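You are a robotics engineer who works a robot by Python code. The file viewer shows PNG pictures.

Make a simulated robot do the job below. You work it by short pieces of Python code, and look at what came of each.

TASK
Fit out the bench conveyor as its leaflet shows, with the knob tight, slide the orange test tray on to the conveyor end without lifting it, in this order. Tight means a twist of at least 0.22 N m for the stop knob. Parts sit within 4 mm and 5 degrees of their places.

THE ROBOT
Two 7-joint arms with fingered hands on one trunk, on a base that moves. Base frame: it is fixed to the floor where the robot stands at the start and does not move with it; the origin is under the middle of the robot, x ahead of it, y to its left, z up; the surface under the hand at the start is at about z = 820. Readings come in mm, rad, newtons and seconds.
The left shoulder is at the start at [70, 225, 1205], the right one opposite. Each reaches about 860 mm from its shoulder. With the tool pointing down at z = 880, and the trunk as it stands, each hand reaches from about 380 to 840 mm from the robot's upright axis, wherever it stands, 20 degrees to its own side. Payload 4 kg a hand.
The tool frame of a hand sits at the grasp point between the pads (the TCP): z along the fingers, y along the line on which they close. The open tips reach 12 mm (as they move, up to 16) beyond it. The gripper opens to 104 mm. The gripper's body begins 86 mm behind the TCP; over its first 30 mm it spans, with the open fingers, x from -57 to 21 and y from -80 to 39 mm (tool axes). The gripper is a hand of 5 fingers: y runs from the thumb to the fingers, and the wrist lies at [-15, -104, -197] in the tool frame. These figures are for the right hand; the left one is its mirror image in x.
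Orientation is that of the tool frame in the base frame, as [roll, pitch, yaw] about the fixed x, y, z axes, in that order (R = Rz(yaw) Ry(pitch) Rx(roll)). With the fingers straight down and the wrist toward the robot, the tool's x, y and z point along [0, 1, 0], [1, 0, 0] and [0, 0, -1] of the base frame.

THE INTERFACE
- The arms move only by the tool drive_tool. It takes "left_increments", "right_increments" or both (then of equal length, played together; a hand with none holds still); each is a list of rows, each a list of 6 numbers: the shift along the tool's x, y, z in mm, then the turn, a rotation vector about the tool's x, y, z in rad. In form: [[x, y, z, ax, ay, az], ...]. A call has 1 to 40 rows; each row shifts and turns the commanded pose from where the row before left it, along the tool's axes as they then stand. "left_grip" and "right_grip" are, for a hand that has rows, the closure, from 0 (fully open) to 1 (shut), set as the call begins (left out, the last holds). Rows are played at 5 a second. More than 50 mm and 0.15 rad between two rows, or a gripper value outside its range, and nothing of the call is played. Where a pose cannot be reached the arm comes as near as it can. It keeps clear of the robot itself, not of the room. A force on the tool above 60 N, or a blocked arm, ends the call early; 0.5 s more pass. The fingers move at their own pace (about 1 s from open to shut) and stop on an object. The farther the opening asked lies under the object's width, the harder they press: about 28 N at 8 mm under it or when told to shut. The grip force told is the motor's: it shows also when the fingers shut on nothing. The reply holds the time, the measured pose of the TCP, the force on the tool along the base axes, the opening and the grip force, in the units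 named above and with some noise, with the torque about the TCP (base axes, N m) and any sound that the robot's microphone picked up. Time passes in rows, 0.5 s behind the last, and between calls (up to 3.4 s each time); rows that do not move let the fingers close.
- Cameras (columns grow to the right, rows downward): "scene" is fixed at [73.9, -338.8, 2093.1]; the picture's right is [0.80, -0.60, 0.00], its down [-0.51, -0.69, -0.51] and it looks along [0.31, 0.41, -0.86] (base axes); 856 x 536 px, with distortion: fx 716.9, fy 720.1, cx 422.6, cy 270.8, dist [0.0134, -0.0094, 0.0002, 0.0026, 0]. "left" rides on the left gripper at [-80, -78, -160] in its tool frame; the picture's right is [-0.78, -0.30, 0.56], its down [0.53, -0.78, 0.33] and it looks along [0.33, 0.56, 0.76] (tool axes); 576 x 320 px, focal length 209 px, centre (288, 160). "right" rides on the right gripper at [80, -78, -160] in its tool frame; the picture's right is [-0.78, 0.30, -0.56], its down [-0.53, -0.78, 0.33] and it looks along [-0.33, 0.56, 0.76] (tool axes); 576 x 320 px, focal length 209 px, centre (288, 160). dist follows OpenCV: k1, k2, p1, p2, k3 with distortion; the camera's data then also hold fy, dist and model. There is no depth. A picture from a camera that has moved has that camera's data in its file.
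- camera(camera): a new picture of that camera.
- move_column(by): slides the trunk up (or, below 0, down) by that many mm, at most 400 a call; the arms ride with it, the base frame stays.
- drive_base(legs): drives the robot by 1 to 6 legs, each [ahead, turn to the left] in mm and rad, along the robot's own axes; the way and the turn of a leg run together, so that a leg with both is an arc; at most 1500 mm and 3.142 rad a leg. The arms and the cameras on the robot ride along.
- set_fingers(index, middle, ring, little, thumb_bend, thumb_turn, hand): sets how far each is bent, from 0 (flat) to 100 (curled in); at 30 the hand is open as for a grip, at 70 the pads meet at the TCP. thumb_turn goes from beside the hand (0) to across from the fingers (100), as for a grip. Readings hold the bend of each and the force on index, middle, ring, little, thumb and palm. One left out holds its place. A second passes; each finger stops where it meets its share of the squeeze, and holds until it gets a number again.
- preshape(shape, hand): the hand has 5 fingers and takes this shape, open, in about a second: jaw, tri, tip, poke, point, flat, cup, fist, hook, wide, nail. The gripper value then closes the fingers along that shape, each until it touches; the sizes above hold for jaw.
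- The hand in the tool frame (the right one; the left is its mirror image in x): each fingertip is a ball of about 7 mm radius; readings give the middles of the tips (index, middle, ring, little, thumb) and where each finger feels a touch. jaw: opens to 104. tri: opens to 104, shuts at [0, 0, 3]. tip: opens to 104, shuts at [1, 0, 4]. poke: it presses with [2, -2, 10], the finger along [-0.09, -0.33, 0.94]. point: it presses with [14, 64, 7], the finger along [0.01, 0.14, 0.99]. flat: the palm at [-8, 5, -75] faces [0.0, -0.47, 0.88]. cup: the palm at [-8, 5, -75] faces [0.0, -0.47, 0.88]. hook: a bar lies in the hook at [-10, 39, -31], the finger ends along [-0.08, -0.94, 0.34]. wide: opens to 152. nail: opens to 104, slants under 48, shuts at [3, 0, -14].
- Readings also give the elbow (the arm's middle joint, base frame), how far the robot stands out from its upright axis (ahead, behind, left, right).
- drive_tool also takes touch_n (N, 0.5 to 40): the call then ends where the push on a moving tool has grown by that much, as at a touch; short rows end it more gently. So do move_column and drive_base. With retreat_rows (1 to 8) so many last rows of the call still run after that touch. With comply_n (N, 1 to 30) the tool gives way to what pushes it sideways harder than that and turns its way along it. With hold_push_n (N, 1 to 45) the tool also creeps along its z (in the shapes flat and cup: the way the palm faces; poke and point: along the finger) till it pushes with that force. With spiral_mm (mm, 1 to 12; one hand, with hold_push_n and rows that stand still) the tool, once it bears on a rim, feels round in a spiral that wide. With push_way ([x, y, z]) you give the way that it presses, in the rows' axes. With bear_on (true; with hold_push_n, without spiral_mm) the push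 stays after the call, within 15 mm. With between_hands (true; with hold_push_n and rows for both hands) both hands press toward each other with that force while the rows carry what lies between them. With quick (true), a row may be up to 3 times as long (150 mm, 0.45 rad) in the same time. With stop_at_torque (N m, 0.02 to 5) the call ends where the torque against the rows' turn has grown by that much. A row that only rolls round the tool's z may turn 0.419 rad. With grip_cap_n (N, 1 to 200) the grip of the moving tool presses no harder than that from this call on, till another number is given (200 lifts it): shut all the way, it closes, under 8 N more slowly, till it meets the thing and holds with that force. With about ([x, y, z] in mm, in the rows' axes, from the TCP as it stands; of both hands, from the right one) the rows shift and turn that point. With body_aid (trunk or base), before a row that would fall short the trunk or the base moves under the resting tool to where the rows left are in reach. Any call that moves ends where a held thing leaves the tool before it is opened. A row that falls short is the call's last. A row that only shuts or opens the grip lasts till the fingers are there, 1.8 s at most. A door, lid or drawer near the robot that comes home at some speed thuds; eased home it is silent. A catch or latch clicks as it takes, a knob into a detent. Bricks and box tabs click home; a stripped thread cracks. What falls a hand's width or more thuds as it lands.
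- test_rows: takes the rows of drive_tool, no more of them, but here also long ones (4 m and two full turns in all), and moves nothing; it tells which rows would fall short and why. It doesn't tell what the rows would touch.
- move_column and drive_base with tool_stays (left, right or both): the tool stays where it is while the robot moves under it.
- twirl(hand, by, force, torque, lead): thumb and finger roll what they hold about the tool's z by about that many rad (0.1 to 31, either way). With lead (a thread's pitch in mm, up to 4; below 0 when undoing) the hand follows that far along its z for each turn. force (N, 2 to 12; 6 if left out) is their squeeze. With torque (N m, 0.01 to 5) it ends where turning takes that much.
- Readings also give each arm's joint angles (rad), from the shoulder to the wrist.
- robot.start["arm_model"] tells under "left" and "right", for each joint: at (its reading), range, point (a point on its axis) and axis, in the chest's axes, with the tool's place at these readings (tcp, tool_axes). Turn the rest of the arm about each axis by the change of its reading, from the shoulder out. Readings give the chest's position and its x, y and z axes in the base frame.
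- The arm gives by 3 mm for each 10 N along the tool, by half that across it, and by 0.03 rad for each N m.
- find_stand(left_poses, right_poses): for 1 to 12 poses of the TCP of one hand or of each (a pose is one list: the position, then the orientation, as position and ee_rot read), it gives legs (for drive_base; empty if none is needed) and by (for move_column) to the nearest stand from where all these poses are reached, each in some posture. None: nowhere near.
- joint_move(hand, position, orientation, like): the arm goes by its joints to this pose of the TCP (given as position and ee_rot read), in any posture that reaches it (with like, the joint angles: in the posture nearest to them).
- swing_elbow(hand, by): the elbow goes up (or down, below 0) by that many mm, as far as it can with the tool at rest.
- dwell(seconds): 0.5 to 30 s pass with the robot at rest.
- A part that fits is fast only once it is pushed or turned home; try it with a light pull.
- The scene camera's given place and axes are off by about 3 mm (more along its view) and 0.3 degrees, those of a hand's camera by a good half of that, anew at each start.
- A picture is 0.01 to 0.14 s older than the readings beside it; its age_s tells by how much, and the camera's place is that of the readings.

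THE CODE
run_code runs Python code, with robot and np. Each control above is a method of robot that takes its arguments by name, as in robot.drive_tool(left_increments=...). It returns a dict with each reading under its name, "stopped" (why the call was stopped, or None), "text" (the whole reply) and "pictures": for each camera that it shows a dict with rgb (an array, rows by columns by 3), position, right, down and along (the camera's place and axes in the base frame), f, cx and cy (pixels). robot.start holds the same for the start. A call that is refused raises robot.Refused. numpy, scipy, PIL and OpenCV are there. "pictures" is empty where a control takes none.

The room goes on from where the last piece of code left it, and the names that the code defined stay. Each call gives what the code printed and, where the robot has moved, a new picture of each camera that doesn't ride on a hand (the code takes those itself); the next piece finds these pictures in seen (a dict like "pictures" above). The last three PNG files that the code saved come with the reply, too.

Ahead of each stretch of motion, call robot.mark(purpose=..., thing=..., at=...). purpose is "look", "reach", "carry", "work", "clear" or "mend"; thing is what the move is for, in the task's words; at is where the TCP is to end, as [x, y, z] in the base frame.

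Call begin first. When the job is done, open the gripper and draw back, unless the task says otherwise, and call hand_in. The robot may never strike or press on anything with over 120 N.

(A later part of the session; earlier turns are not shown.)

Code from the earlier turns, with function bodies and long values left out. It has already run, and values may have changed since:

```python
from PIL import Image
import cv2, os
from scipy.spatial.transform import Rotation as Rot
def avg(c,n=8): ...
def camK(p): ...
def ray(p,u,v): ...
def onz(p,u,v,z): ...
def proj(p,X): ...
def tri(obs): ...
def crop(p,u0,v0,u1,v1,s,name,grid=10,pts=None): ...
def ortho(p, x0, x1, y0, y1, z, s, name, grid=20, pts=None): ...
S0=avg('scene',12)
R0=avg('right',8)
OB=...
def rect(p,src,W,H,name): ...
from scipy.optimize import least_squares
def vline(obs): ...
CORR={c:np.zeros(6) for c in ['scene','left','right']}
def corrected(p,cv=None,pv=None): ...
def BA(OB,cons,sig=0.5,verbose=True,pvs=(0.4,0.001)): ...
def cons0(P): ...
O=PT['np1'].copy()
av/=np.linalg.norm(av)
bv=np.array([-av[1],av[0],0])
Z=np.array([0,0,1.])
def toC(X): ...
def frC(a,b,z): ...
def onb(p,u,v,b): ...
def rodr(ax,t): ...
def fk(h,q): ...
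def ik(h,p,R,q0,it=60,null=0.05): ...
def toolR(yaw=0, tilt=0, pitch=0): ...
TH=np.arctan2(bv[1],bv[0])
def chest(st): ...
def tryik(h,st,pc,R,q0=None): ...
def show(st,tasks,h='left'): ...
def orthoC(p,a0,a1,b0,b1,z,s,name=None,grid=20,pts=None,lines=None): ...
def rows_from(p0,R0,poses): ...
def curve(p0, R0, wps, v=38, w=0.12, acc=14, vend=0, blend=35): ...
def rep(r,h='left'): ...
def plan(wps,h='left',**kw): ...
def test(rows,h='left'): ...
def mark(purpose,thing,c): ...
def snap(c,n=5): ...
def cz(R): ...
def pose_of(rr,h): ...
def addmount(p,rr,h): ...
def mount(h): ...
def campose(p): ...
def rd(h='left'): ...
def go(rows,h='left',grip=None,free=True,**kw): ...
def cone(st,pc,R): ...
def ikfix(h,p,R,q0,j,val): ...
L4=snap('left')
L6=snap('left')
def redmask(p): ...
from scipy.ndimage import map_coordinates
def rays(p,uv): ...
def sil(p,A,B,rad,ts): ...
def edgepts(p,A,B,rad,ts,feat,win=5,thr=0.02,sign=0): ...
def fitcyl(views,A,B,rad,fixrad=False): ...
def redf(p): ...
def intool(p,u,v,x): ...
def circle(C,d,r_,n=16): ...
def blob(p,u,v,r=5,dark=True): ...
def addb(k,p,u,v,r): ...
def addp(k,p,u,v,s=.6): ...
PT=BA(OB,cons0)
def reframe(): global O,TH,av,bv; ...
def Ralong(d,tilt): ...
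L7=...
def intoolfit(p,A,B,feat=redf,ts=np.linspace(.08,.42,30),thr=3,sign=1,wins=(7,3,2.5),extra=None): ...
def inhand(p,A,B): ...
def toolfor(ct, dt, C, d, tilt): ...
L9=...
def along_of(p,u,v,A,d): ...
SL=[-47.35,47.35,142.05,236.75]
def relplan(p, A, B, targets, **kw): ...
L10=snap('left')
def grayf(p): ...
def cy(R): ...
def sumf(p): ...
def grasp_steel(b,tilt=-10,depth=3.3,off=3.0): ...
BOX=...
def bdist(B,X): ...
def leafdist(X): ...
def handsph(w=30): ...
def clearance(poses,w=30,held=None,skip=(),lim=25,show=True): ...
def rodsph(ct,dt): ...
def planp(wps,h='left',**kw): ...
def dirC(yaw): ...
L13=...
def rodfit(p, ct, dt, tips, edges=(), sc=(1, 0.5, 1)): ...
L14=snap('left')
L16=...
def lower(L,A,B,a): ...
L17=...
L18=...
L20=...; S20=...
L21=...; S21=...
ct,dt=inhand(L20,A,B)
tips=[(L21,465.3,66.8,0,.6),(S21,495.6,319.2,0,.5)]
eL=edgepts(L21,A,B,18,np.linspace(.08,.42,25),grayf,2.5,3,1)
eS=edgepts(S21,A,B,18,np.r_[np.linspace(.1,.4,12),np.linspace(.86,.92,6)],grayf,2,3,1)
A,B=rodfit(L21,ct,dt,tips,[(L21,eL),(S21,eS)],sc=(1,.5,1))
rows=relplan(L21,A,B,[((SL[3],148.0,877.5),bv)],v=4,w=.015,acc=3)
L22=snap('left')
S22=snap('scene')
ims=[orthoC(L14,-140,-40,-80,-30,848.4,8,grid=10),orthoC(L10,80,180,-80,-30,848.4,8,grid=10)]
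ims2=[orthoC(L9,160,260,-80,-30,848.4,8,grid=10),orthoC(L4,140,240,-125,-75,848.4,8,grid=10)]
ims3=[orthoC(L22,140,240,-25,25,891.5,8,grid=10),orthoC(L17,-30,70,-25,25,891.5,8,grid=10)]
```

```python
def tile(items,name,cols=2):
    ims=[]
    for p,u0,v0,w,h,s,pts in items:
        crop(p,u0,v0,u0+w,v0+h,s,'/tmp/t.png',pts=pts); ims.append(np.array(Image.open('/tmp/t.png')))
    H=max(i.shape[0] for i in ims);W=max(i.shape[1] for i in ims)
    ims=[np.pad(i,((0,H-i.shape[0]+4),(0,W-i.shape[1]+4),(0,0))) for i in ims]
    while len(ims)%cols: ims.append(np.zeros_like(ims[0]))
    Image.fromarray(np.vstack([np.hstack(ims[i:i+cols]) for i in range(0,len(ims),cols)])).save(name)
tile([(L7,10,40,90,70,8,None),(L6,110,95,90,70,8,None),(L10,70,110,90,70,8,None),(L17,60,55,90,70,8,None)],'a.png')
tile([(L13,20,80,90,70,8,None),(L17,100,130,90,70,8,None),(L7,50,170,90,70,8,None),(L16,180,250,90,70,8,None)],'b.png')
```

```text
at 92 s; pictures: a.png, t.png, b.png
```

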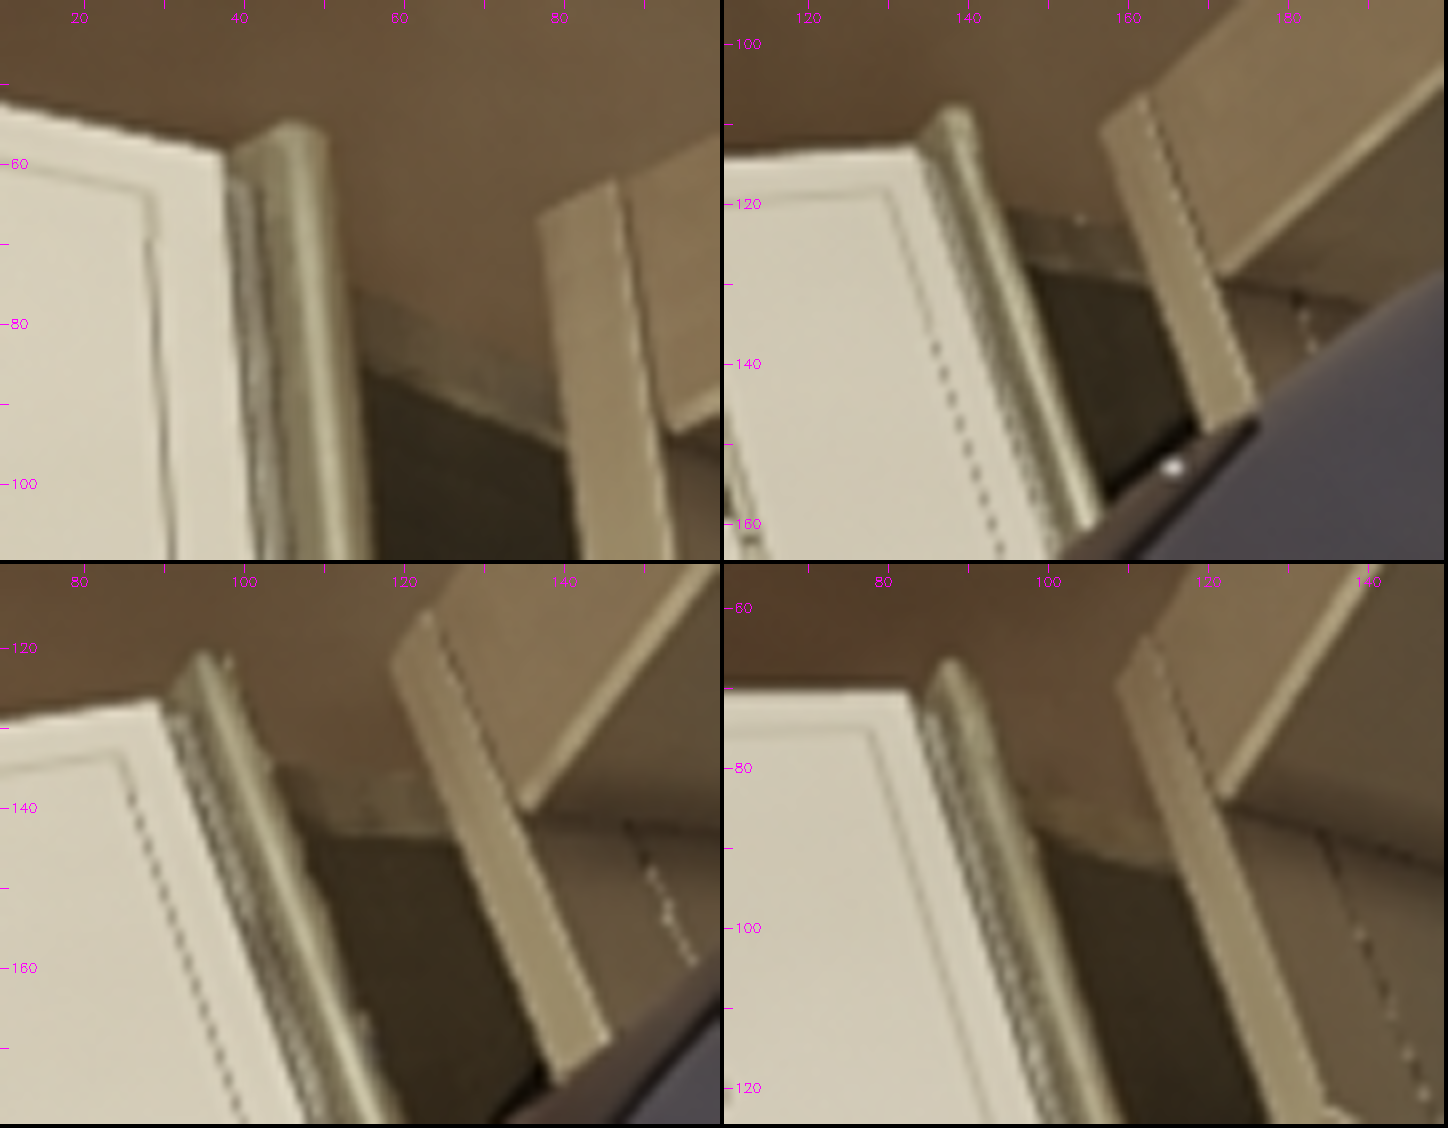

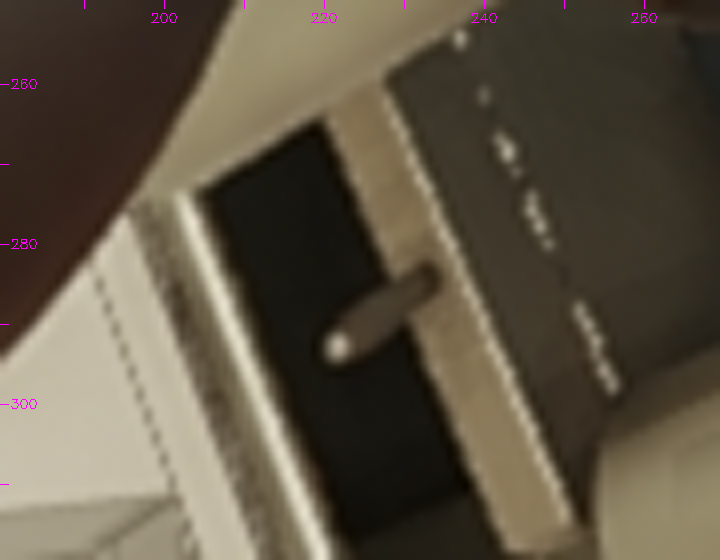

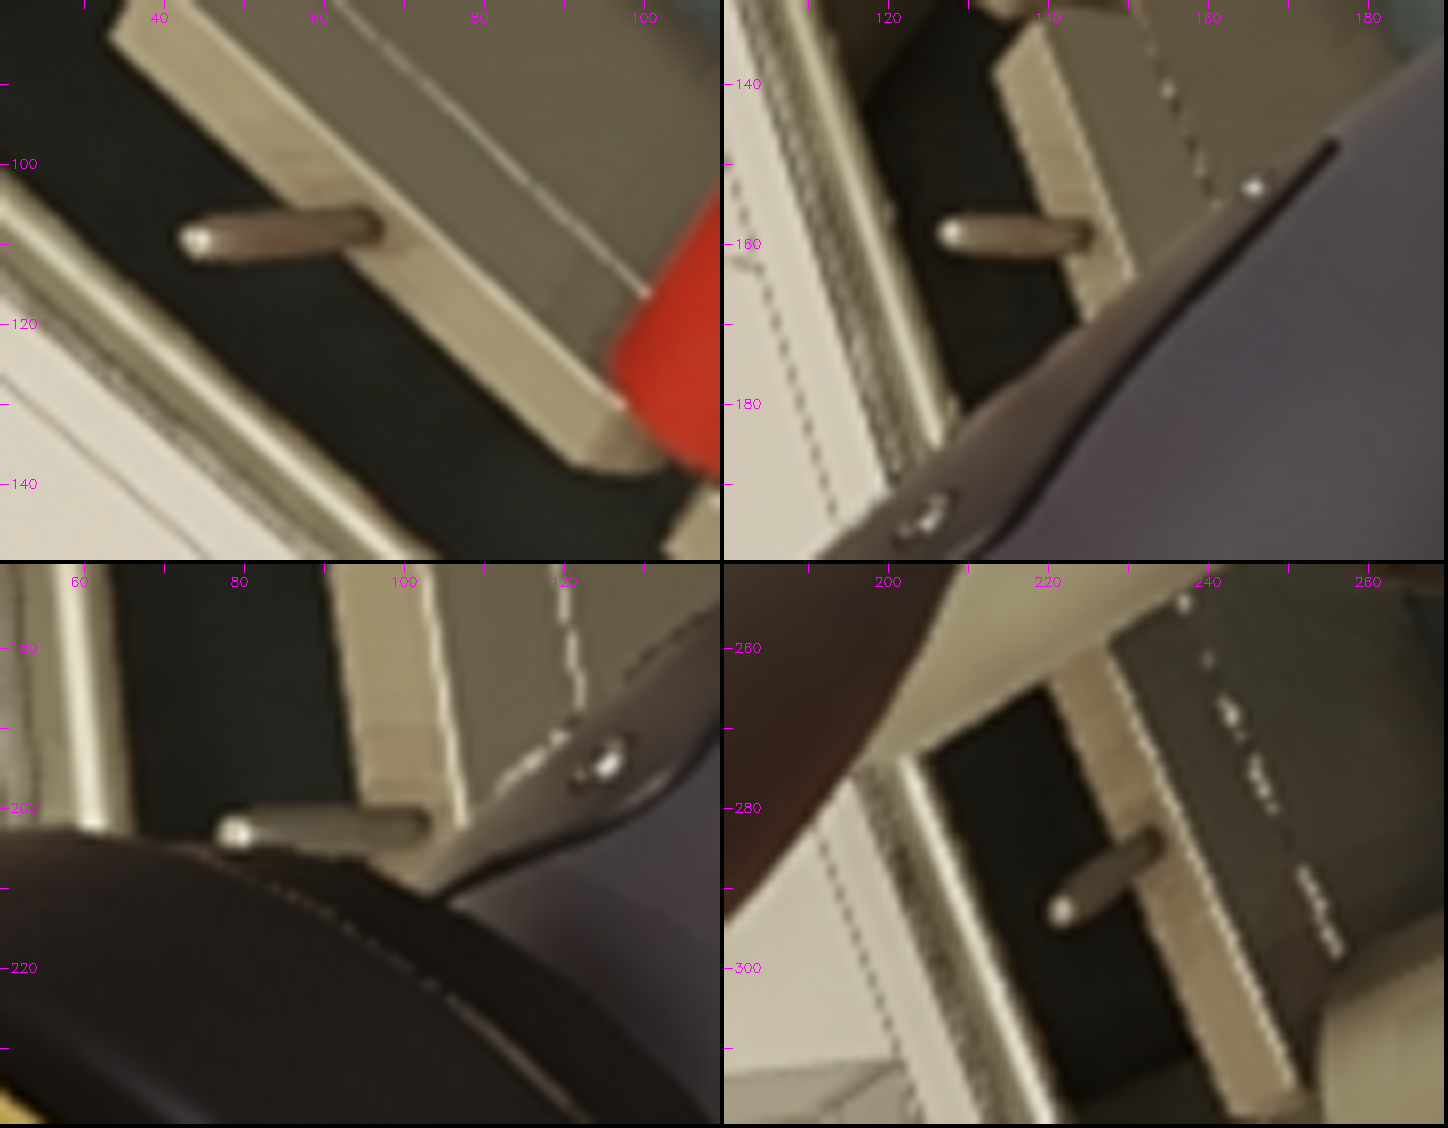

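```python
def tile(items,name,cols=2):
    ims=[]
    for p,u0,v0,w,h,s,pts in items:
        crop(p,u0,v0,u0+w,v0+h,s,'/tmp/t.bmp',pts=pts); ims.append(np.array(Image.open('/tmp/t.bmp')))
    H=max(i.shape[0] for i in ims);W=max(i.shape[1] for i in ims)
    ims=[np.pad(i,((0,H-i.shape[0]+4),(0,W-i.shape[1]+4),(0,0))) for i in ims]
    while len(ims)%cols: ims.append(np.zeros_like(ims[0]))
    Image.fromarray(np.vstack([np.hstack(ims[i:i+cols]) for i in range(0,len(ims),cols)])).save(name)
OB['B2n']=[t for t in OB['B2'] if t[0] is L4 or t[0] is L6]; OB['B2']=[t for t in OB['B2'] if not (t[0] is L4 or t[0] is L6)]
print(addb('B2n',L7,470.6,58.3,5.5))
uv=proj(corrected(S22),frC(194.3,-98.6,848.4))[0]; OB['B2n'].append((S0,)+blob(S22,uv[0],uv[1],2.5)+(.3,))
uv=proj(corrected(S22),frC(4.7,-95,848.4))[0]; OB['B1n']=[(S0,)+blob(S22,uv[0],uv[1],2.5)+(.3,)]
for k,p,u,v in [('fp2',L13,44.4,109.4),('fp2',L17,127.9,158.5),('fp2',L7,78.9,202.9),('fp1',L16,221.6,292.7),
 ('lc',L7,37.3,58.5),('lc',L6,133.6,112.5),('lc',L10,89.4,126.4),('lc',L17,82.3,70.2),('lc',R0,303.5,93),
 ('lip',L7,46.5,55),('lip',L6,138.5,108),('lip',L10,95,121),('lip',L17,87.7,66.7),
 ('rc',L7,76.5,66.3),('rc',L6,156.3,110.7),('rc',L10,118,122),('rc',L17,108.2,69.6)]: addp(k,p,u,v,.5)
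for k,p,u,v,rr in [('np1',L13,413,41.3,3.5),('np1',L17,554.5,129,6),('np2',L9,411.7,37.7,3.5),('np2',L22,546.5,112,7),('np2',L21,550,116.5,6),('np2',L7,396,66.7,3)]:
    uv=blob(p,u,v,rr,dark=False); print(k,uv,proj(corrected(p),PT[k]).round(1)); addp(k,p,u,v,.6)
for k,p,u,v,rr in [('A1',L13,476.7,63,6),('A1',L14,520.7,42,8),('A2',L7,461.3,135.8,5),('A2',L9,515.7,77.5,7),('A2',L10,549,48,9)]: print(k,addb(k,p,u,v,rr),proj(corrected(p),PT[k]).round(1))
addp('sb',L20,268.3,124.5);addp('e2b',L20,293,103.3);addp('st',L20,244,112.5,1)
def cons1(P):
    r=cons0(P)
    r+=[(P['B2n'][2]-P['A1'][2])/.3,(P['B1n'][2]-P['A1'][2])/.3,(P['rc'][2]-P['sb'][2])/.5]
    return r
PT=BA(OB,cons1,verbose=False); reframe(); print(O,np.degrees(TH),CORR)
for k in ['np1','np2','fp1','fp2','e1b','e2b','sb','st','A1','A2','B1n','B2n','Y1','Y2','Y3','lc','lip','rc','ledgeL','l5','ly','lrb','lrt','lk','fh1']: print(k,toC(PT[k]).round(1),[np.round(proj(corrected(t[0]),PT[k])[0]-t[1:3],1).tolist() for t in OB[k]][-6:])
```

```text
(np.float64(470.54), np.float64(58.38))
np1 (np.float64(412.97), np.float64(41.01)) [[411.9  39.5]]
np1 (np.float64(554.65), np.float64(128.57)) [[556.4 128.9]]
np2 (np.float64(411.05), np.float64(37.09)) [[411.3  37.7]]
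np2 (np.float64(546.82), np.float64(111.79)) [[543.4 111.8]]
np2 (np.float64(549.95), np.float64(115.61)) [[550.8 115.6]]
np2 (np.float64(396.02), np.float64(66.65)) [[395.8  67.3]]
A1 (np.float64(476.59), np.float64(63.24)) [[475.9  62.5]]
A1 (np.float64(520.64), np.float64(42.06)) [[523.   41.3]]
A2 (np.float64(461.37), np.float64(135.84)) [[461.5 135.8]]
A2 (np.float64(515.75), np.float64(77.55)) [[516.3  77.8]]
A2 (np.float64(548.89), np.float64(48.02)) [[550.5  47.5]]
[504.23906013 297.6558654    0.        ] 11.272267116640691 {'scene': array([ 0.07809114,  0.70903091, -0.1730721 , -0.00542215,  0.00189342,
        0.00124895]), 'left': array([-7.29761373e-02,  1.24879756e+00,  1.70620849e+00, -1.16810930e-03,
       -1.57064657e-03,  2.02854235e-04]), 'right': array([ 2.44470823e+00,  1.79903272e+00, -9.30773149e-01, -2.52681672e-03,
        1.43431561e-03,  1.70013489e-03])}
np1 [  0.    0.  909.2] [[-0.2, -0.2], [0.1, -0.2], [-0.0, -0.0], [0.2, -0.4], [-0.2, -0.5], [0.2, 0.2]]
np2 [189.5  -0.  909.3] [[0.3, -0.0], [0.0, 0.1], [-0.2, -0.1], [-0.3, -0.1], [0.1, -0.2], [-0.1, 0.3]]
fp1 [1.000e-01 2.959e+02 9.091e+02] [[0.0, 0.0], [-0.1, 0.2], [-0.1, -0.1], [-0.3, 0.2]]
fp2 [189.6 295.9 909.3] [[-0.1, -0.1], [0.1, -0.1], [0.4, -0.2], [-0.2, -0.1], [0.0, 0.3], [0.6, 0.1]]
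e1b [337.9 189.4 891.3] [[0.1, -0.1], [-0.5, 0.5], [-0.4, 0.0]]
e2b [337.6 108.7 891.3] [[-0.0, 0.0], [-0.2, 0.3], [-0.0, -0.3], [-0.3, 0.4]]
sb [337.8 148.6 891.3] [[0.2, -0.2], [-0.4, 0.4], [-0.1, -0.3], [-0.0, 0.2]]
st [337.8 148.6 933.8] [[1.4, -1.6], [2.4, -2.0], [-0.1, -0.5], [0.8, 0.7]]
A1 [-62.9 -54.  848. ] [[0.1, 0.1], [-0.1, -0.2], [-0.1, 0.0], [0.1, 0.0]]
A2 [126.6 -54.  848. ] [[0.0, -0.1], [0.0, 0.1], [-0.0, 0.1], [0.1, -0.0], [0.1, 0.1], [0.1, -0.0]]
B1n [  4.9 -95.  848. ] [[-0.0, 0.0]]
B2n [194.8 -98.7 848.1] [[-0.0, 0.1], [0.0, -0.1], [-0.1, -0.0], [-0.1, 0.0]]
Y1 [ 251.6 -145.6  853.5] [[-0.1, 0.1], [0.0, 0.1], [-0.1, -0.0], [0.0, -0.0]]
Y2 [ 291.5 -148.8  853.5] [[-0.1, 0.0], [0.1, -0.1]]
Y3 [ 331.2 -152.1  853.5] [[-0.1, -0.0], [0.1, -0.0]]
lc [360.4 317.3 916.9] [[0.1, -0.3], [0.2, 0.3], [-0.0, 0.3], [-0.1, 0.0], [0.4, 0.1]]
lip [369.2 314.7 910.2] [[0.3, -0.2], [-0.5, 0.2], [0.0, 0.1], [-0.1, -0.0]]
rc [361.1 302.1 891.3] [[-0.0, -0.1], [0.0, 0.1], [0.0, -0.0], [0.0, -0.0]]
ledgeL [-65.4 315.3 910.2] [[-0.0, -0.1], [0.1, 0.0]]
l5 [2.000e-01 3.521e+02 9.692e+02] [[0.0, 0.2], [-0.3, -0.1]]
ly [183.6 350.3 967.7] [[-0.1, 0.3], [-0.5, -0.1], [0.1, 0.1]]
lrb [310.9 340.1 951.9] [[0.0, 0.0], [-0.0, -0.0]]
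lrt [309.8 363.7 988.9] [[0.0, 0.0], [-0.0, -0.0]]
lk [  36.7  381.6 1022.7] [[-0.0, -0.1], [0.2, 0.0]]
fh1 [-1.221e+02  3.000e-01  9.210e+02] [[0.0, 0.1], [-0.1, 0.0]]
at 92 s; pictures: none, as the robot has not moved
```

```python
BOX['s4']=(219,255,8,287,859,895)
def leafdist(X):
    rel=np.stack([X[:,1]-317.3,X[:,2]-917],1); u=rel@np.array([.543,.84]); n=rel@np.array([.84,-.543])
    return np.minimum(bdist((-60,362,0,12,0,330),np.stack([X[:,0],n,u],1)),bdist((-67,371,313,340,900,911),X))
hB1,hB2=toC(PT['B1n']),toC(PT['B2n']); dB=(hB2-hB1)/np.linalg.norm(hB2-hB1); cB=hB1+118*dB
yawB=np.degrees(np.arctan2(dB[1],dB[0])); print(cB,yawB)
Rg=toolR(yawB,0); G=np.array([cB[0],cB[1]-2.5,843.3])
t,R=rd(); c=toC(t)
mark('clear','steel roller',c-45*cz(R))
r=go([[0,0,0,0,0,0],[0,0,-6,0,0,0],[0,0,-18,0,0,0],[0,0,-26,0,0,0]],grip=.605,free=False)
wps=[((225,100,945),toolR(-75,12)),((165,-30,945),toolR(-25,10)),((126,-92,912),toolR(-3,4)),(G+[0,0,38],Rg)]
rows,ps=planp(wps,v=40,w=.13,acc=12); rows+=[[0]*6]
o=clearance(ps,w=30); r_=test(rows)
if 'every row' in r_['text'] and min([v[0] for v in o.values()]+[99])>6:
    mark('reach','guide strip',G)
    r=go(rows,grip=.76); print(r['left_fingertips'])
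    L23=snap('left'); S23=snap('scene')
    crop(L23,0,0,576,320,3,'a.png',grid=20,pts=proj(corrected(L23),[PT[k] for k in ['A2','B2n','Y1','Y2','Y3','np1','np2']]))
```

```text
[122.85871613 -97.29362372 848.06601009] -1.1079302174652148
t 94.4 stop None | C [243.6 140.3 921.2] F [-0.2  1.  -0.2] M [-0.    0.03  0.  ] w 41.7 gf 0.1 ff [0.0, 0.0, 0.1, 0.0, 0.0, 0.1] elb [  -0. -112. 1091.] q [0.784, 0.559, -0.48, 1.183, 1.025, -1.421, -0.946]
    ["left joints allow a turn about the tool's z of: [0.873, -3.316]"]
note: reading/camera differ [ 2.1  1.2 -0.7]
   ('hand', 's4') (np.float64(14.8), 0, [-6.0, 22.0, 4.0])
   ('hand', 'np2') (np.float64(20.5), 10, [-6.0, 22.0, 4.0])
18 rows: every row is in reach
left fingertips at the last pose, as now bent (base frame): [[460.0, 157.0, 877.0], [457.0, 174.0, 877.0], [454.0, 191.0, 881.0], [453.0, 206.0, 893.0], [404.0, 153.0, 877.0]]
t 98.3 stop None | C [123.4 -98.4 880.2] F [0.5 0.4 0.3] M [0.05 0.   0.02] w 24.8 gf 0.1 ff [0.0, 0.0, 0.0, 0.0, 0.0, 0.1] elb [-159. -353. 1016.] q [-0.339, 0.599, -0.208, 2.37, -0.079, -1.496, 1.021]
    ["left joints allow a turn about the tool's z of: [4.712, -1.222]"]
[[-6.0, 19.0, 4.1], [11.3, 18.7, 4.3], [27.5, 19.3, -0.6], [42.8, 22.7, -12.0], [0.5, -19.4, 2.7]]
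at 98 s; pictures: scene, a.png
```

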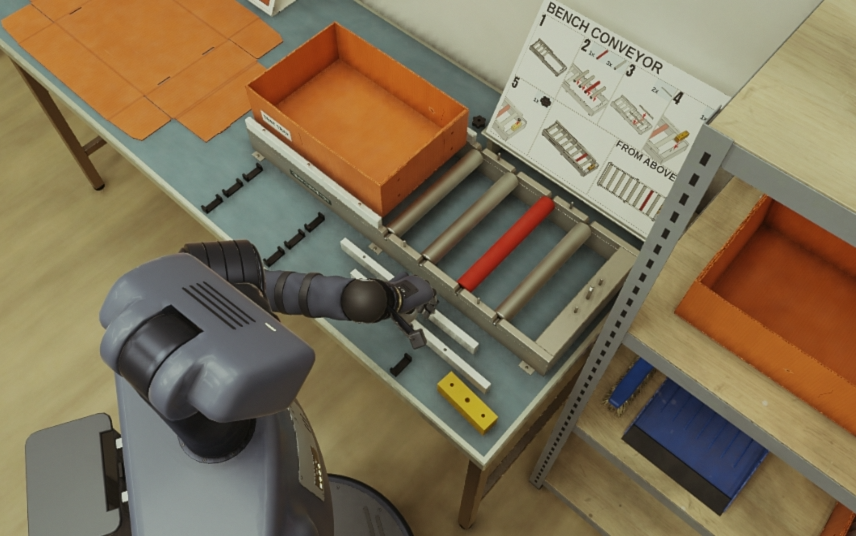

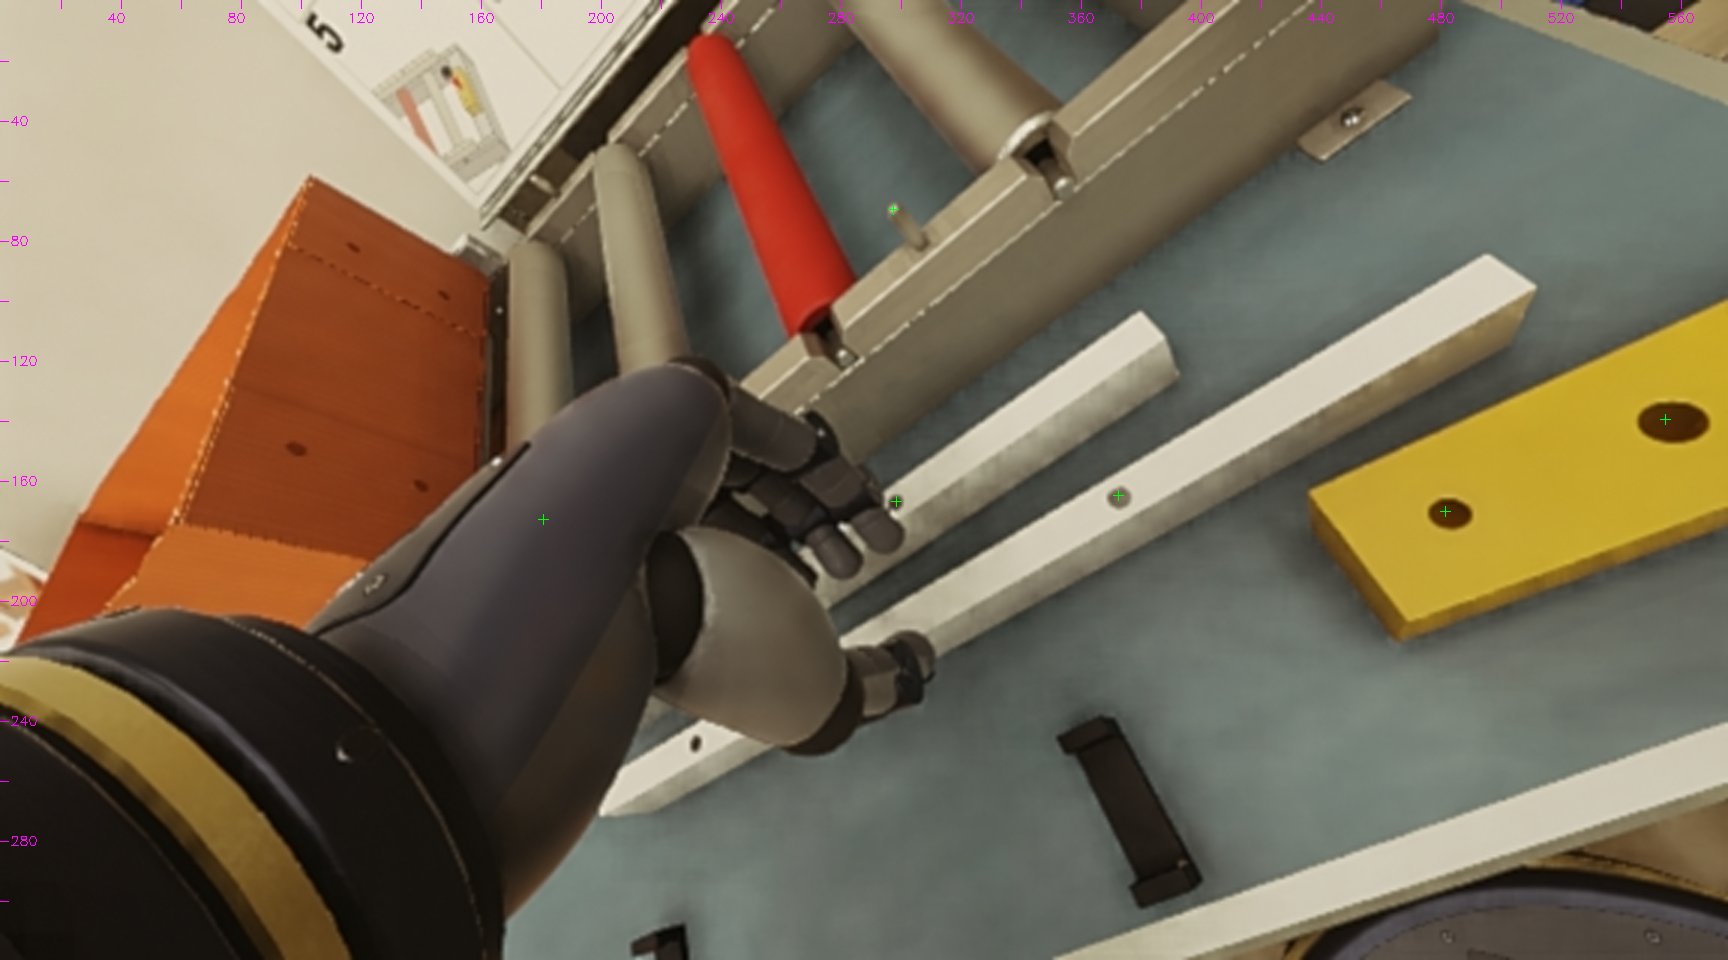

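```python
print(addb('B2n',L23,372.7,165.3,5.5),addb('B1n',L23,231.7,247.5,3.5),addb('Y1',L23,483,171,9),addb('Y2',L23,557.5,140,14)); addp('np2',L23,297.5,69.3,.5)
rows=plan([(G,Rg)],v=14,acc=7)+[[0]*6]
r=go(rows)
if abs(r['left_force'][2])<6:
    r=go([[0]*6],grip=1.0,free=False); print(r['left_fingertips'])
    L24=snap('left'); t,R=campose(L24); print('holes in tool',(R.T@(PT['B1n']-t)).round(1),(R.T@(PT['B2n']-t)).round(1))
    crop(L24,170,40,540,300,4,'a.png',grid=20,pts=proj(corrected(L24),[PT[k] for k in ['B1n','B2n','Y1','A2']]))
```

```text
(np.float64(372.63), np.float64(165.53)) (np.float64(231.45), np.float64(247.44)) (np.float64(482.91), np.float64(170.78)) (np.float64(557.33), np.float64(140.31))
t 99.6 stop None | C [123.  -99.9 842. ] F [ 0.4 -0.2  0.2] M [ 0.02 -0.02  0.  ] w 24.7 gf 0.0 ff [0.1, 0.3, 0.1, 0.0, 0.1, 0.1] elb [-159. -363. 1016.] q [-0.375, 0.576, -0.23, 2.272, -0.122, -1.375, 1.045]
    ["left joints allow a turn about the tool's z of: [1.222, -1.222]"]
t 101.1 stop None | C [123.1 -99.6 842. ] F [-0.2 -0.7 -0.5] M [-0.01 -0.06 -0.02] w 11.0 gf 27.9 ff [14.7, 6.2, 2.6, 0.0, 23.4, 0.0] elb [-159. -363. 1016.] q [-0.375, 0.576, -0.229, 2.272, -0.122, -1.374, 1.045]
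    ["left joints allow a turn about the tool's z of: [1.222, -1.222]"]
[[-6.0, 14.1, 3.5], [11.8, 12.7, 3.3], [27.0, 11.0, 0.3], [44.0, 11.2, -11.9], [-1.8, -9.4, 1.5]]
holes in tool [116.8   0.9  -5.7] [-73.2   1.6  -5.2]
at 101 s; pictures: scene, a.png
```

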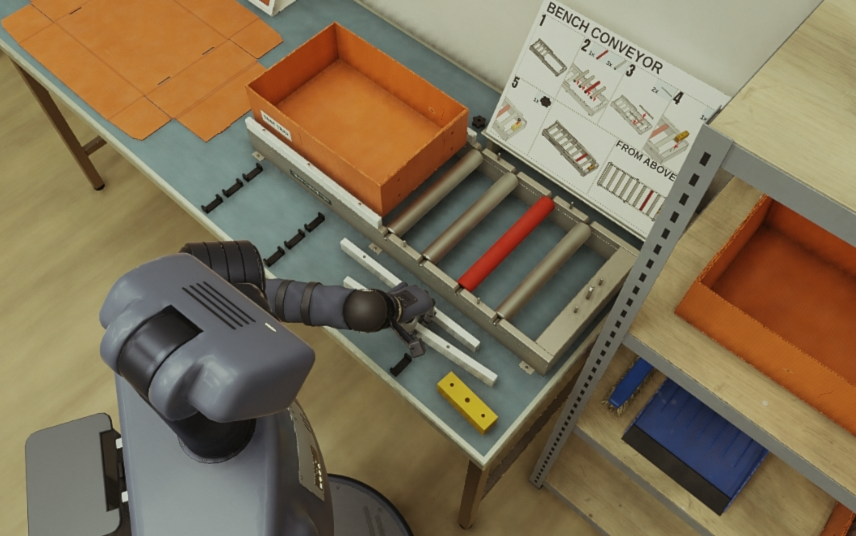

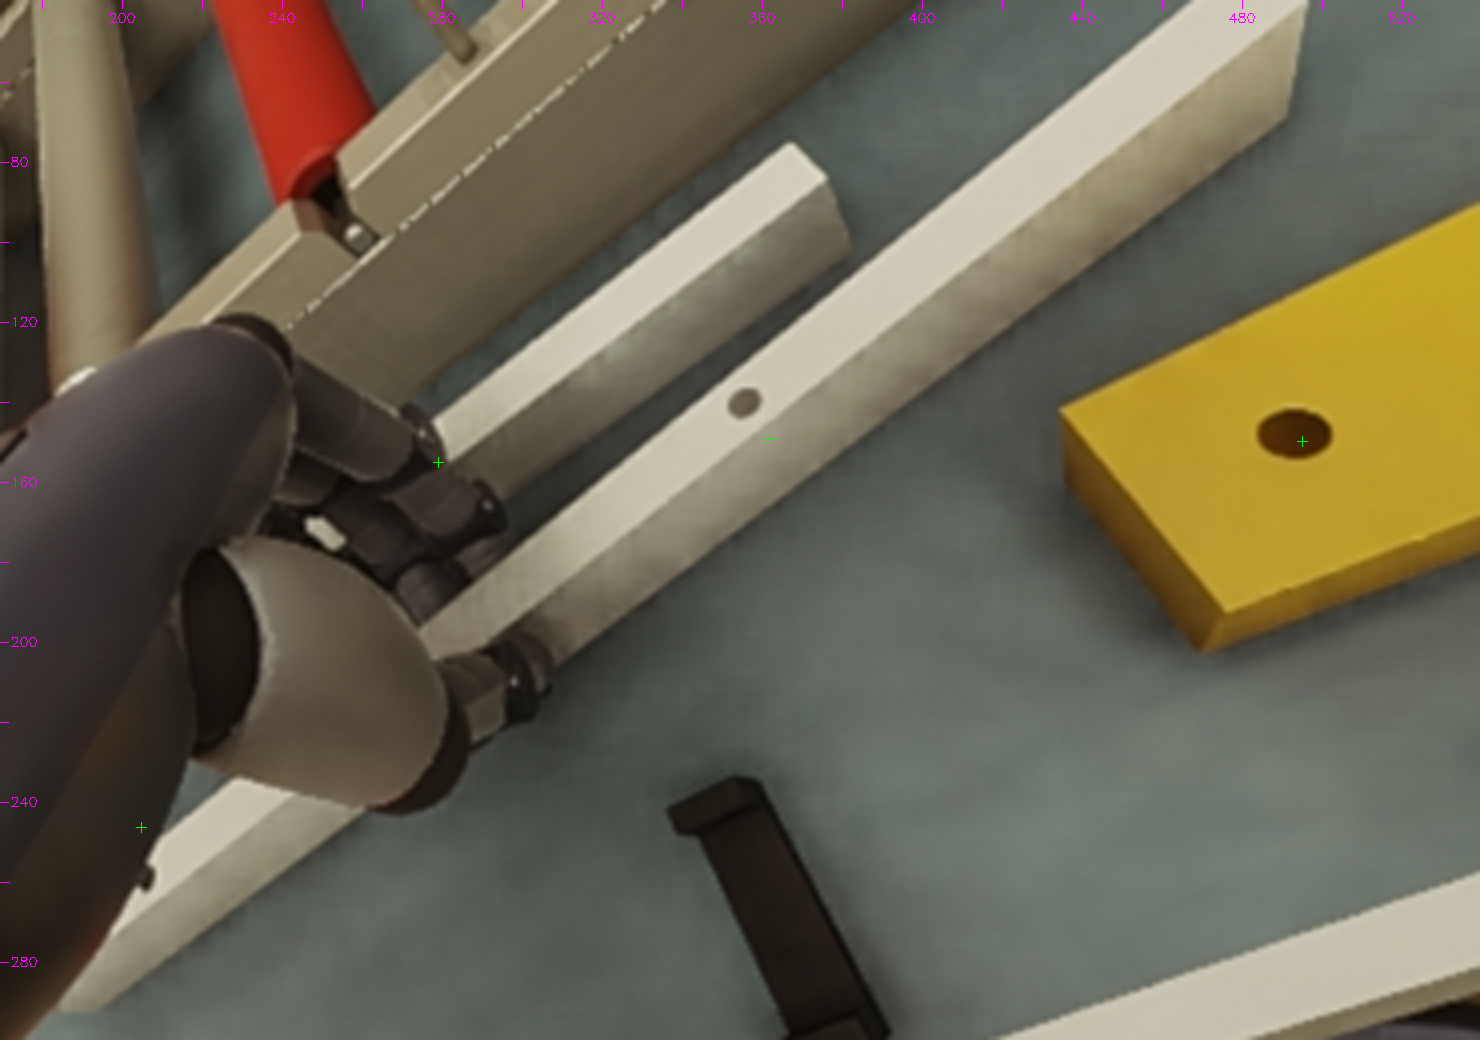

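```python
HM=np.zeros((320,576),np.uint8)
cv2.fillPoly(HM,[np.array([(0,200),(100,205),(174,144),(205,124),(232,114),(246,128),(277,134),(284,154),(300,160),(303,178),(296,190),(307,194),(313,215),(292,232),(284,243),(268,248),(220,236),(209,263),(187,297),(168,320),(0,320)],np.int32)],1)
def lum(p): return p['rgb'].astype(float).mean(2)
def blu(p): return p['rgb'].astype(float)[...,2]*.5+p['rgb'].astype(float)[...,0]*.5
def segpts(p,Rb,tb,segs,feat,win,thr,mask=None,step=6):
    q=corrected(p); F=feat(p); out=[]
    for P0,P1,nrm,sg in segs:
        P0=np.array(P0,float);P1=np.array(P1,float); n=max(int(np.linalg.norm(P1-P0)/step),2)
        for s_ in (np.arange(n)+.5)/n:
            X=P0+(P1-P0)*s_; e=(P1-P0)/np.linalg.norm(P1-P0)
            u=proj(q,[tb+Rb@X,tb+Rb@(X+e),tb+Rb@(X+np.array(nrm))]); tg=u[1]-u[0]; tg/=np.linalg.norm(tg); nn=np.array([-tg[1],tg[0]])
            if nn@(u[2]-u[0])<0: nn=-nn
            s=np.arange(-win,win+.01,.25); xy=u[0]+s[:,None]*nn
            if xy.min()<2 or xy[:,0].max()>F.shape[1]-3 or xy[:,1].max()>F.shape[0]-3: continue
            if mask is not None and mask[int(u[0][1]),int(u[0][0])]: continue
            pr=np.mean([map_coordinates(F,[xy[:,1]+k*tg[1],xy[:,0]+k*tg[0]],order=1) for k in (-1,0,1)],0)
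            g=np.gradient(pr,s); g=-g*sg if sg else np.abs(g); g=np.convolve(g,np.ones(5)/5,'same'); i=g.argmax()
            if g[i]<thr or i<3 or i>len(s)-4: continue
            w=np.clip(g[max(i-5,0):i+6]-g[i]*.4,0,None); out.append((X,nn,u[0]+nn*(w@s[max(i-5,0):i+6]/w.sum())))
    return out
def boxfit(Rb,tb,views,holes=(),wins=(6,3,2),prior=(5,5,5,.05,.1,.1),thr=4,verbose=True):
    R0b,t0b=Rb.copy(),tb.copy(); x=np.zeros(7)
    for win in wins:
        E=[(corrected(p),segpts(p,Rb,tb,segs,feat,win if p['cam']!='scene' else min(win,2),thr,mask)) for p,segs,feat,mask in views]
        E=[(q,np.array([a[0] for a in e]),np.array([a[1] for a in e]),np.array([a[2] for a in e])) for q,e in E if len(e)]
        H=[(corrected(p),np.array(X,float),np.array([u,v]),s) for p,X,u,v,s in holes]
        def f(x):
            Rn=R0b@Rot.from_rotvec(x[3:6]).as_matrix(); tn=t0b+R0b@x[:3]
            res=[x[:6]/np.array(prior),[(x[6]-.15)/.2]]
            for q,X,uv,s in H: res.append((proj(q,tn+Rn@X)[0]-uv)/s)
            for q,X,nn,uv in E: res.append((((proj(q,tn+X@Rn.T)-uv)*nn).sum(1)+x[6])/(.5 if q['cam']!='scene' else .8))
            return np.concatenate(res)
        s=least_squares(f,x,loss='cauchy',f_scale=1.,x_scale=[1,1,1,.01,.01,.01,.2]); x=s.x
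        Rb=R0b@Rot.from_rotvec(x[3:6]).as_matrix(); tb=t0b+R0b@x[:3]
    if verbose: print('n',[len(e[1]) for e in E],'med %.2f'%np.median(np.abs(s.fun[7:])),'bias %.2f'%x[6],'holes',s.fun[7:7+2*len(H)].round(1))
    return Rb,tb,E
SH=27.0
def stripsegs(x0=-62,x1=298,end=True):
    s=[((x0,7,0),(x1,7,0),(0,1,0),1),((x0,-7,0),(x1,-7,0),(0,-1,0),1),((x0,-7,-SH),(x1,-7,-SH),(0,-1,-1),0)]
    if end: s+=[((298,-5,0),(298,5,0),(1,0,0),1)]
    return s
def Cframe(yaw=0): return np.array([av,bv,Z]).T@rodr(Z,np.radians(yaw))
def showstrip(Rb,tb):
    Rc=Cframe().T@Rb
    print('top holes',toC(tb).round(1),toC(tb+Rb@[189.5,0,0]).round(1),'| bottom',toC(tb+Rb@[0,0,-SH]).round(1),toC(tb+Rb@[189.5,0,-SH]).round(1),'| roll,pitch,yaw',np.degrees(Rot.from_matrix(Rc).as_euler('xyz')).round(2))
# check of the fit on the strip as it lay
Rb,tb,E=boxfit(Cframe(yawB),PT['B1n'].copy(),[(L23,stripsegs(),lum,HM)],[(L23,(0,0,0),231.45,247.44,.3),(L23,(189.5,0,0),372.63,165.53,.3)]); showstrip(Rb,tb)
uv=blob(L24,355.5,140,6)
Rb=Cframe(yawB+5.2); tb=frC(*cB)-Rb@[118,0,0]
Rb,tb,E=boxfit(Rb,tb,[(L24,stripsegs(),lum,HM)],[(L24,(189.5,0,0),*uv,.3),(L24,(0,0,0),205.5,259,1.5)],wins=(5,3,2)); showstrip(Rb,tb)
crop(L24,170,20,540,300,4,'a.png',grid=20,pts=np.r_[E[0][3],proj(corrected(L24),[tb])])
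t,R=campose(L24); SR,St=R.T@Rb,R.T@(tb-t); print('centre in tool',(St+SR@[118,0,0]).round(1))
```

```text
n [127] med 0.12 bias 0.32 holes [-0.2 -0.7 -0.7 -0.4]
top holes [  4.9 -95.9 848.8] [194.4 -99.1 847.4] | bottom [  4.7 -95.8 821.9] [194.2 -99.  820.4] | roll,pitch,yaw [ 0.15  0.43 -0.97]
n [112] med 0.07 bias 0.39 holes [-1.7 -0.2  0.6 -0.1]
top holes [   6.2 -108.5  848.7] [194.6 -88.3 847.6] | bottom [   6.2 -110.5  821.8] [194.7 -90.4 820.6] | roll,pitch,yaw [-4.41  0.35  6.11]
centre in tool [-1.9  2.8 -5.3]
at 101 s; pictures: a.png
```

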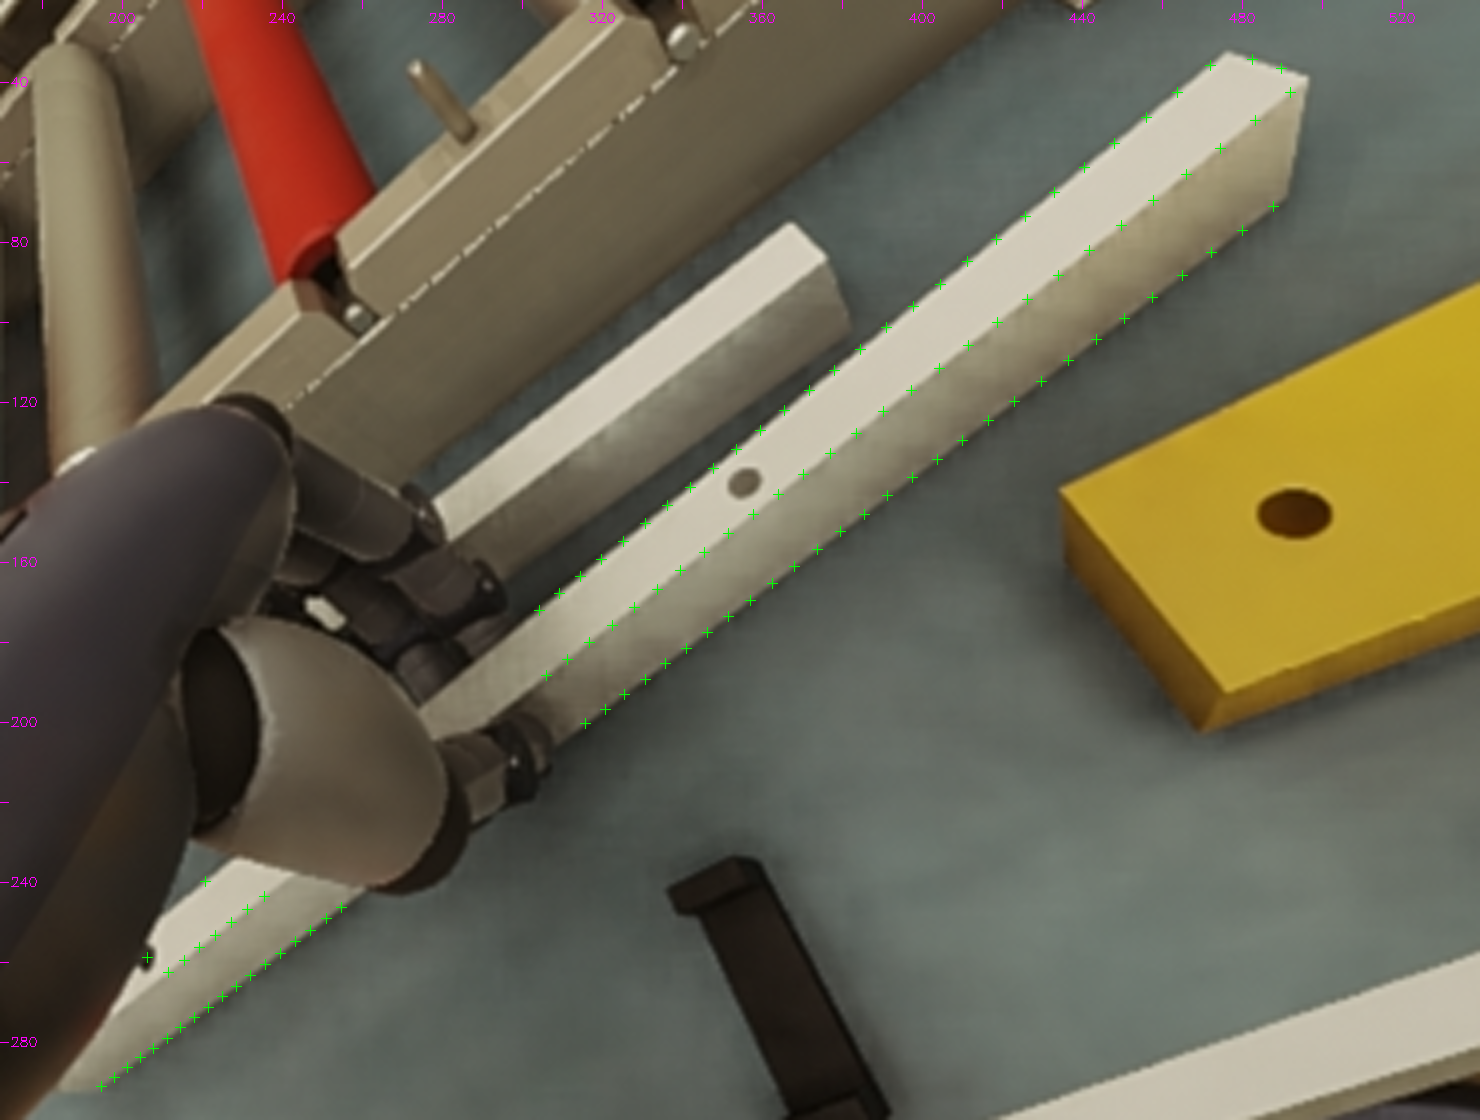

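```python
def toolforbox(Rt,tt,Rw,tw):
    R=Rw@Rt.T; return toC(tw-R@tt),R
def stripw(a,b,zb,yaw=0,roll=0):
    Rw=Cframe(yaw)@rodr([1,0,0],np.radians(roll)); return Rw,frC(a+118,b,zb+SH)-Rw@[118,0,0]
def stripsph(SR,St): return [tuple(St+SR@[x,0,z])+(7.2,) for x in np.linspace(-55,291,40) for z in (-7,-20)]
BOX['stripA']=(-125,235,-61,-44,820,848)
wps=[toolforbox(SR,St,*stripw(*x)) for x in [(5,-96,872,4,-3),(3,-60,922,1,0),(1.5,0,919,0,0)]]
rows,ps=planp(wps,v=28,w=.1,acc=9,blend=25); rows+=[[0]*6]
o=clearance(ps[1:],w=11,held=stripsph(SR,St),lim=15); r_=test(rows)
if 'every row' in r_['text']:
    mark('carry','guide strip',(118,0,913))
    r=go(rows+[[0]*6],free=False); print(r['left_fingertips'],r['left_mean force'])
    L25=snap('left'); S25=snap('scene'); t,R=campose(L25)
    Rb,tb=R@SR,t+R@St; showstrip(Rb,tb)
    uv=blob(L25,*proj(corrected(L25),tb+Rb@[189.5,0,0])[0],8); uv=blob(L25,*uv,6)
    Rb,tb,E=boxfit(Rb,tb,[(L25,stripsegs(),lum,HM)],[(L25,(189.5,0,0),*uv,.3)],wins=(6,3,2)); showstrip(Rb,tb)
    crop(L25,150,0,540,310,4,'a.png',grid=20,pts=np.r_[E[0][3],proj(corrected(L25),[tb,PT['np1'],PT['np2']])])
    crop(S25,360,200,540,350,8,'b.png',pts=proj(corrected(S25),[tb,tb+Rb@[189.5,0,0]]+[tb+Rb@[x,y,0] for x in (-62,298) for y in (-7,7)]))
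```

```text
('held', 'nstrip') (np.float64(6.9), 8, [170.0, -21.0, 13.0])
   ('held', 'np2') (np.float64(8.8), 8, [-68.0, 10.0, 15.0])
   ('held', 'np1') (np.float64(8.8), 8, [117.0, -14.0, 14.0])
11 rows: every row is in reach
left fingertips at the last pose, as now bent (base frame): [[539.0, 177.0, 938.0], [535.0, 195.0, 939.0], [533.0, 210.0, 942.0], [531.0, 226.0, 954.0], [515.0, 181.0, 939.0]]
t 103.8 stop None | C [117.8  -2.2 941.5] F [-0.   0.3 -1.6] M [ 0.04 -0.03  0.02] w 10.2 gf 28.0 ff [13.8, 5.8, 3.4, 0.0, 23.1, 0.0] elb [-161. -275. 1035.] q [-0.12, 0.737, -0.068, 2.274, 0.213, -1.461, 0.857]
    ["left joints allow a turn about the tool's z of: [4.189, -1.396]"]
[[-4.0, 13.4, 3.0], [10.7, 11.8, 2.6], [28.5, 10.8, 0.1], [44.0, 11.2, -11.9], [1.3, -11.2, 2.5]] [-0.01, 0.49, -1.46]
top holes [ 1.100e+00 -6.000e-01  9.467e+02] [1.906e+02 8.000e-01 9.470e+02] | bottom [ 1.100e+00 -5.000e-01  9.197e+02] [1.906e+02 9.000e-01 9.200e+02] | roll,pitch,yaw [ 0.23 -0.08  0.41]
n [103] med 0.11 bias 0.23 holes [27.8 29.3]
top holes [ 1.000e-01 -9.000e-01  9.514e+02] [189.6  -3.8 947.3] | bottom [-4.000e-01  6.000e-01  9.244e+02] [189.   -2.4 920.3] | roll,pitch,yaw [ 2.99  1.25 -0.88]
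at 104 s; pictures: scene, a.png, b.png
```

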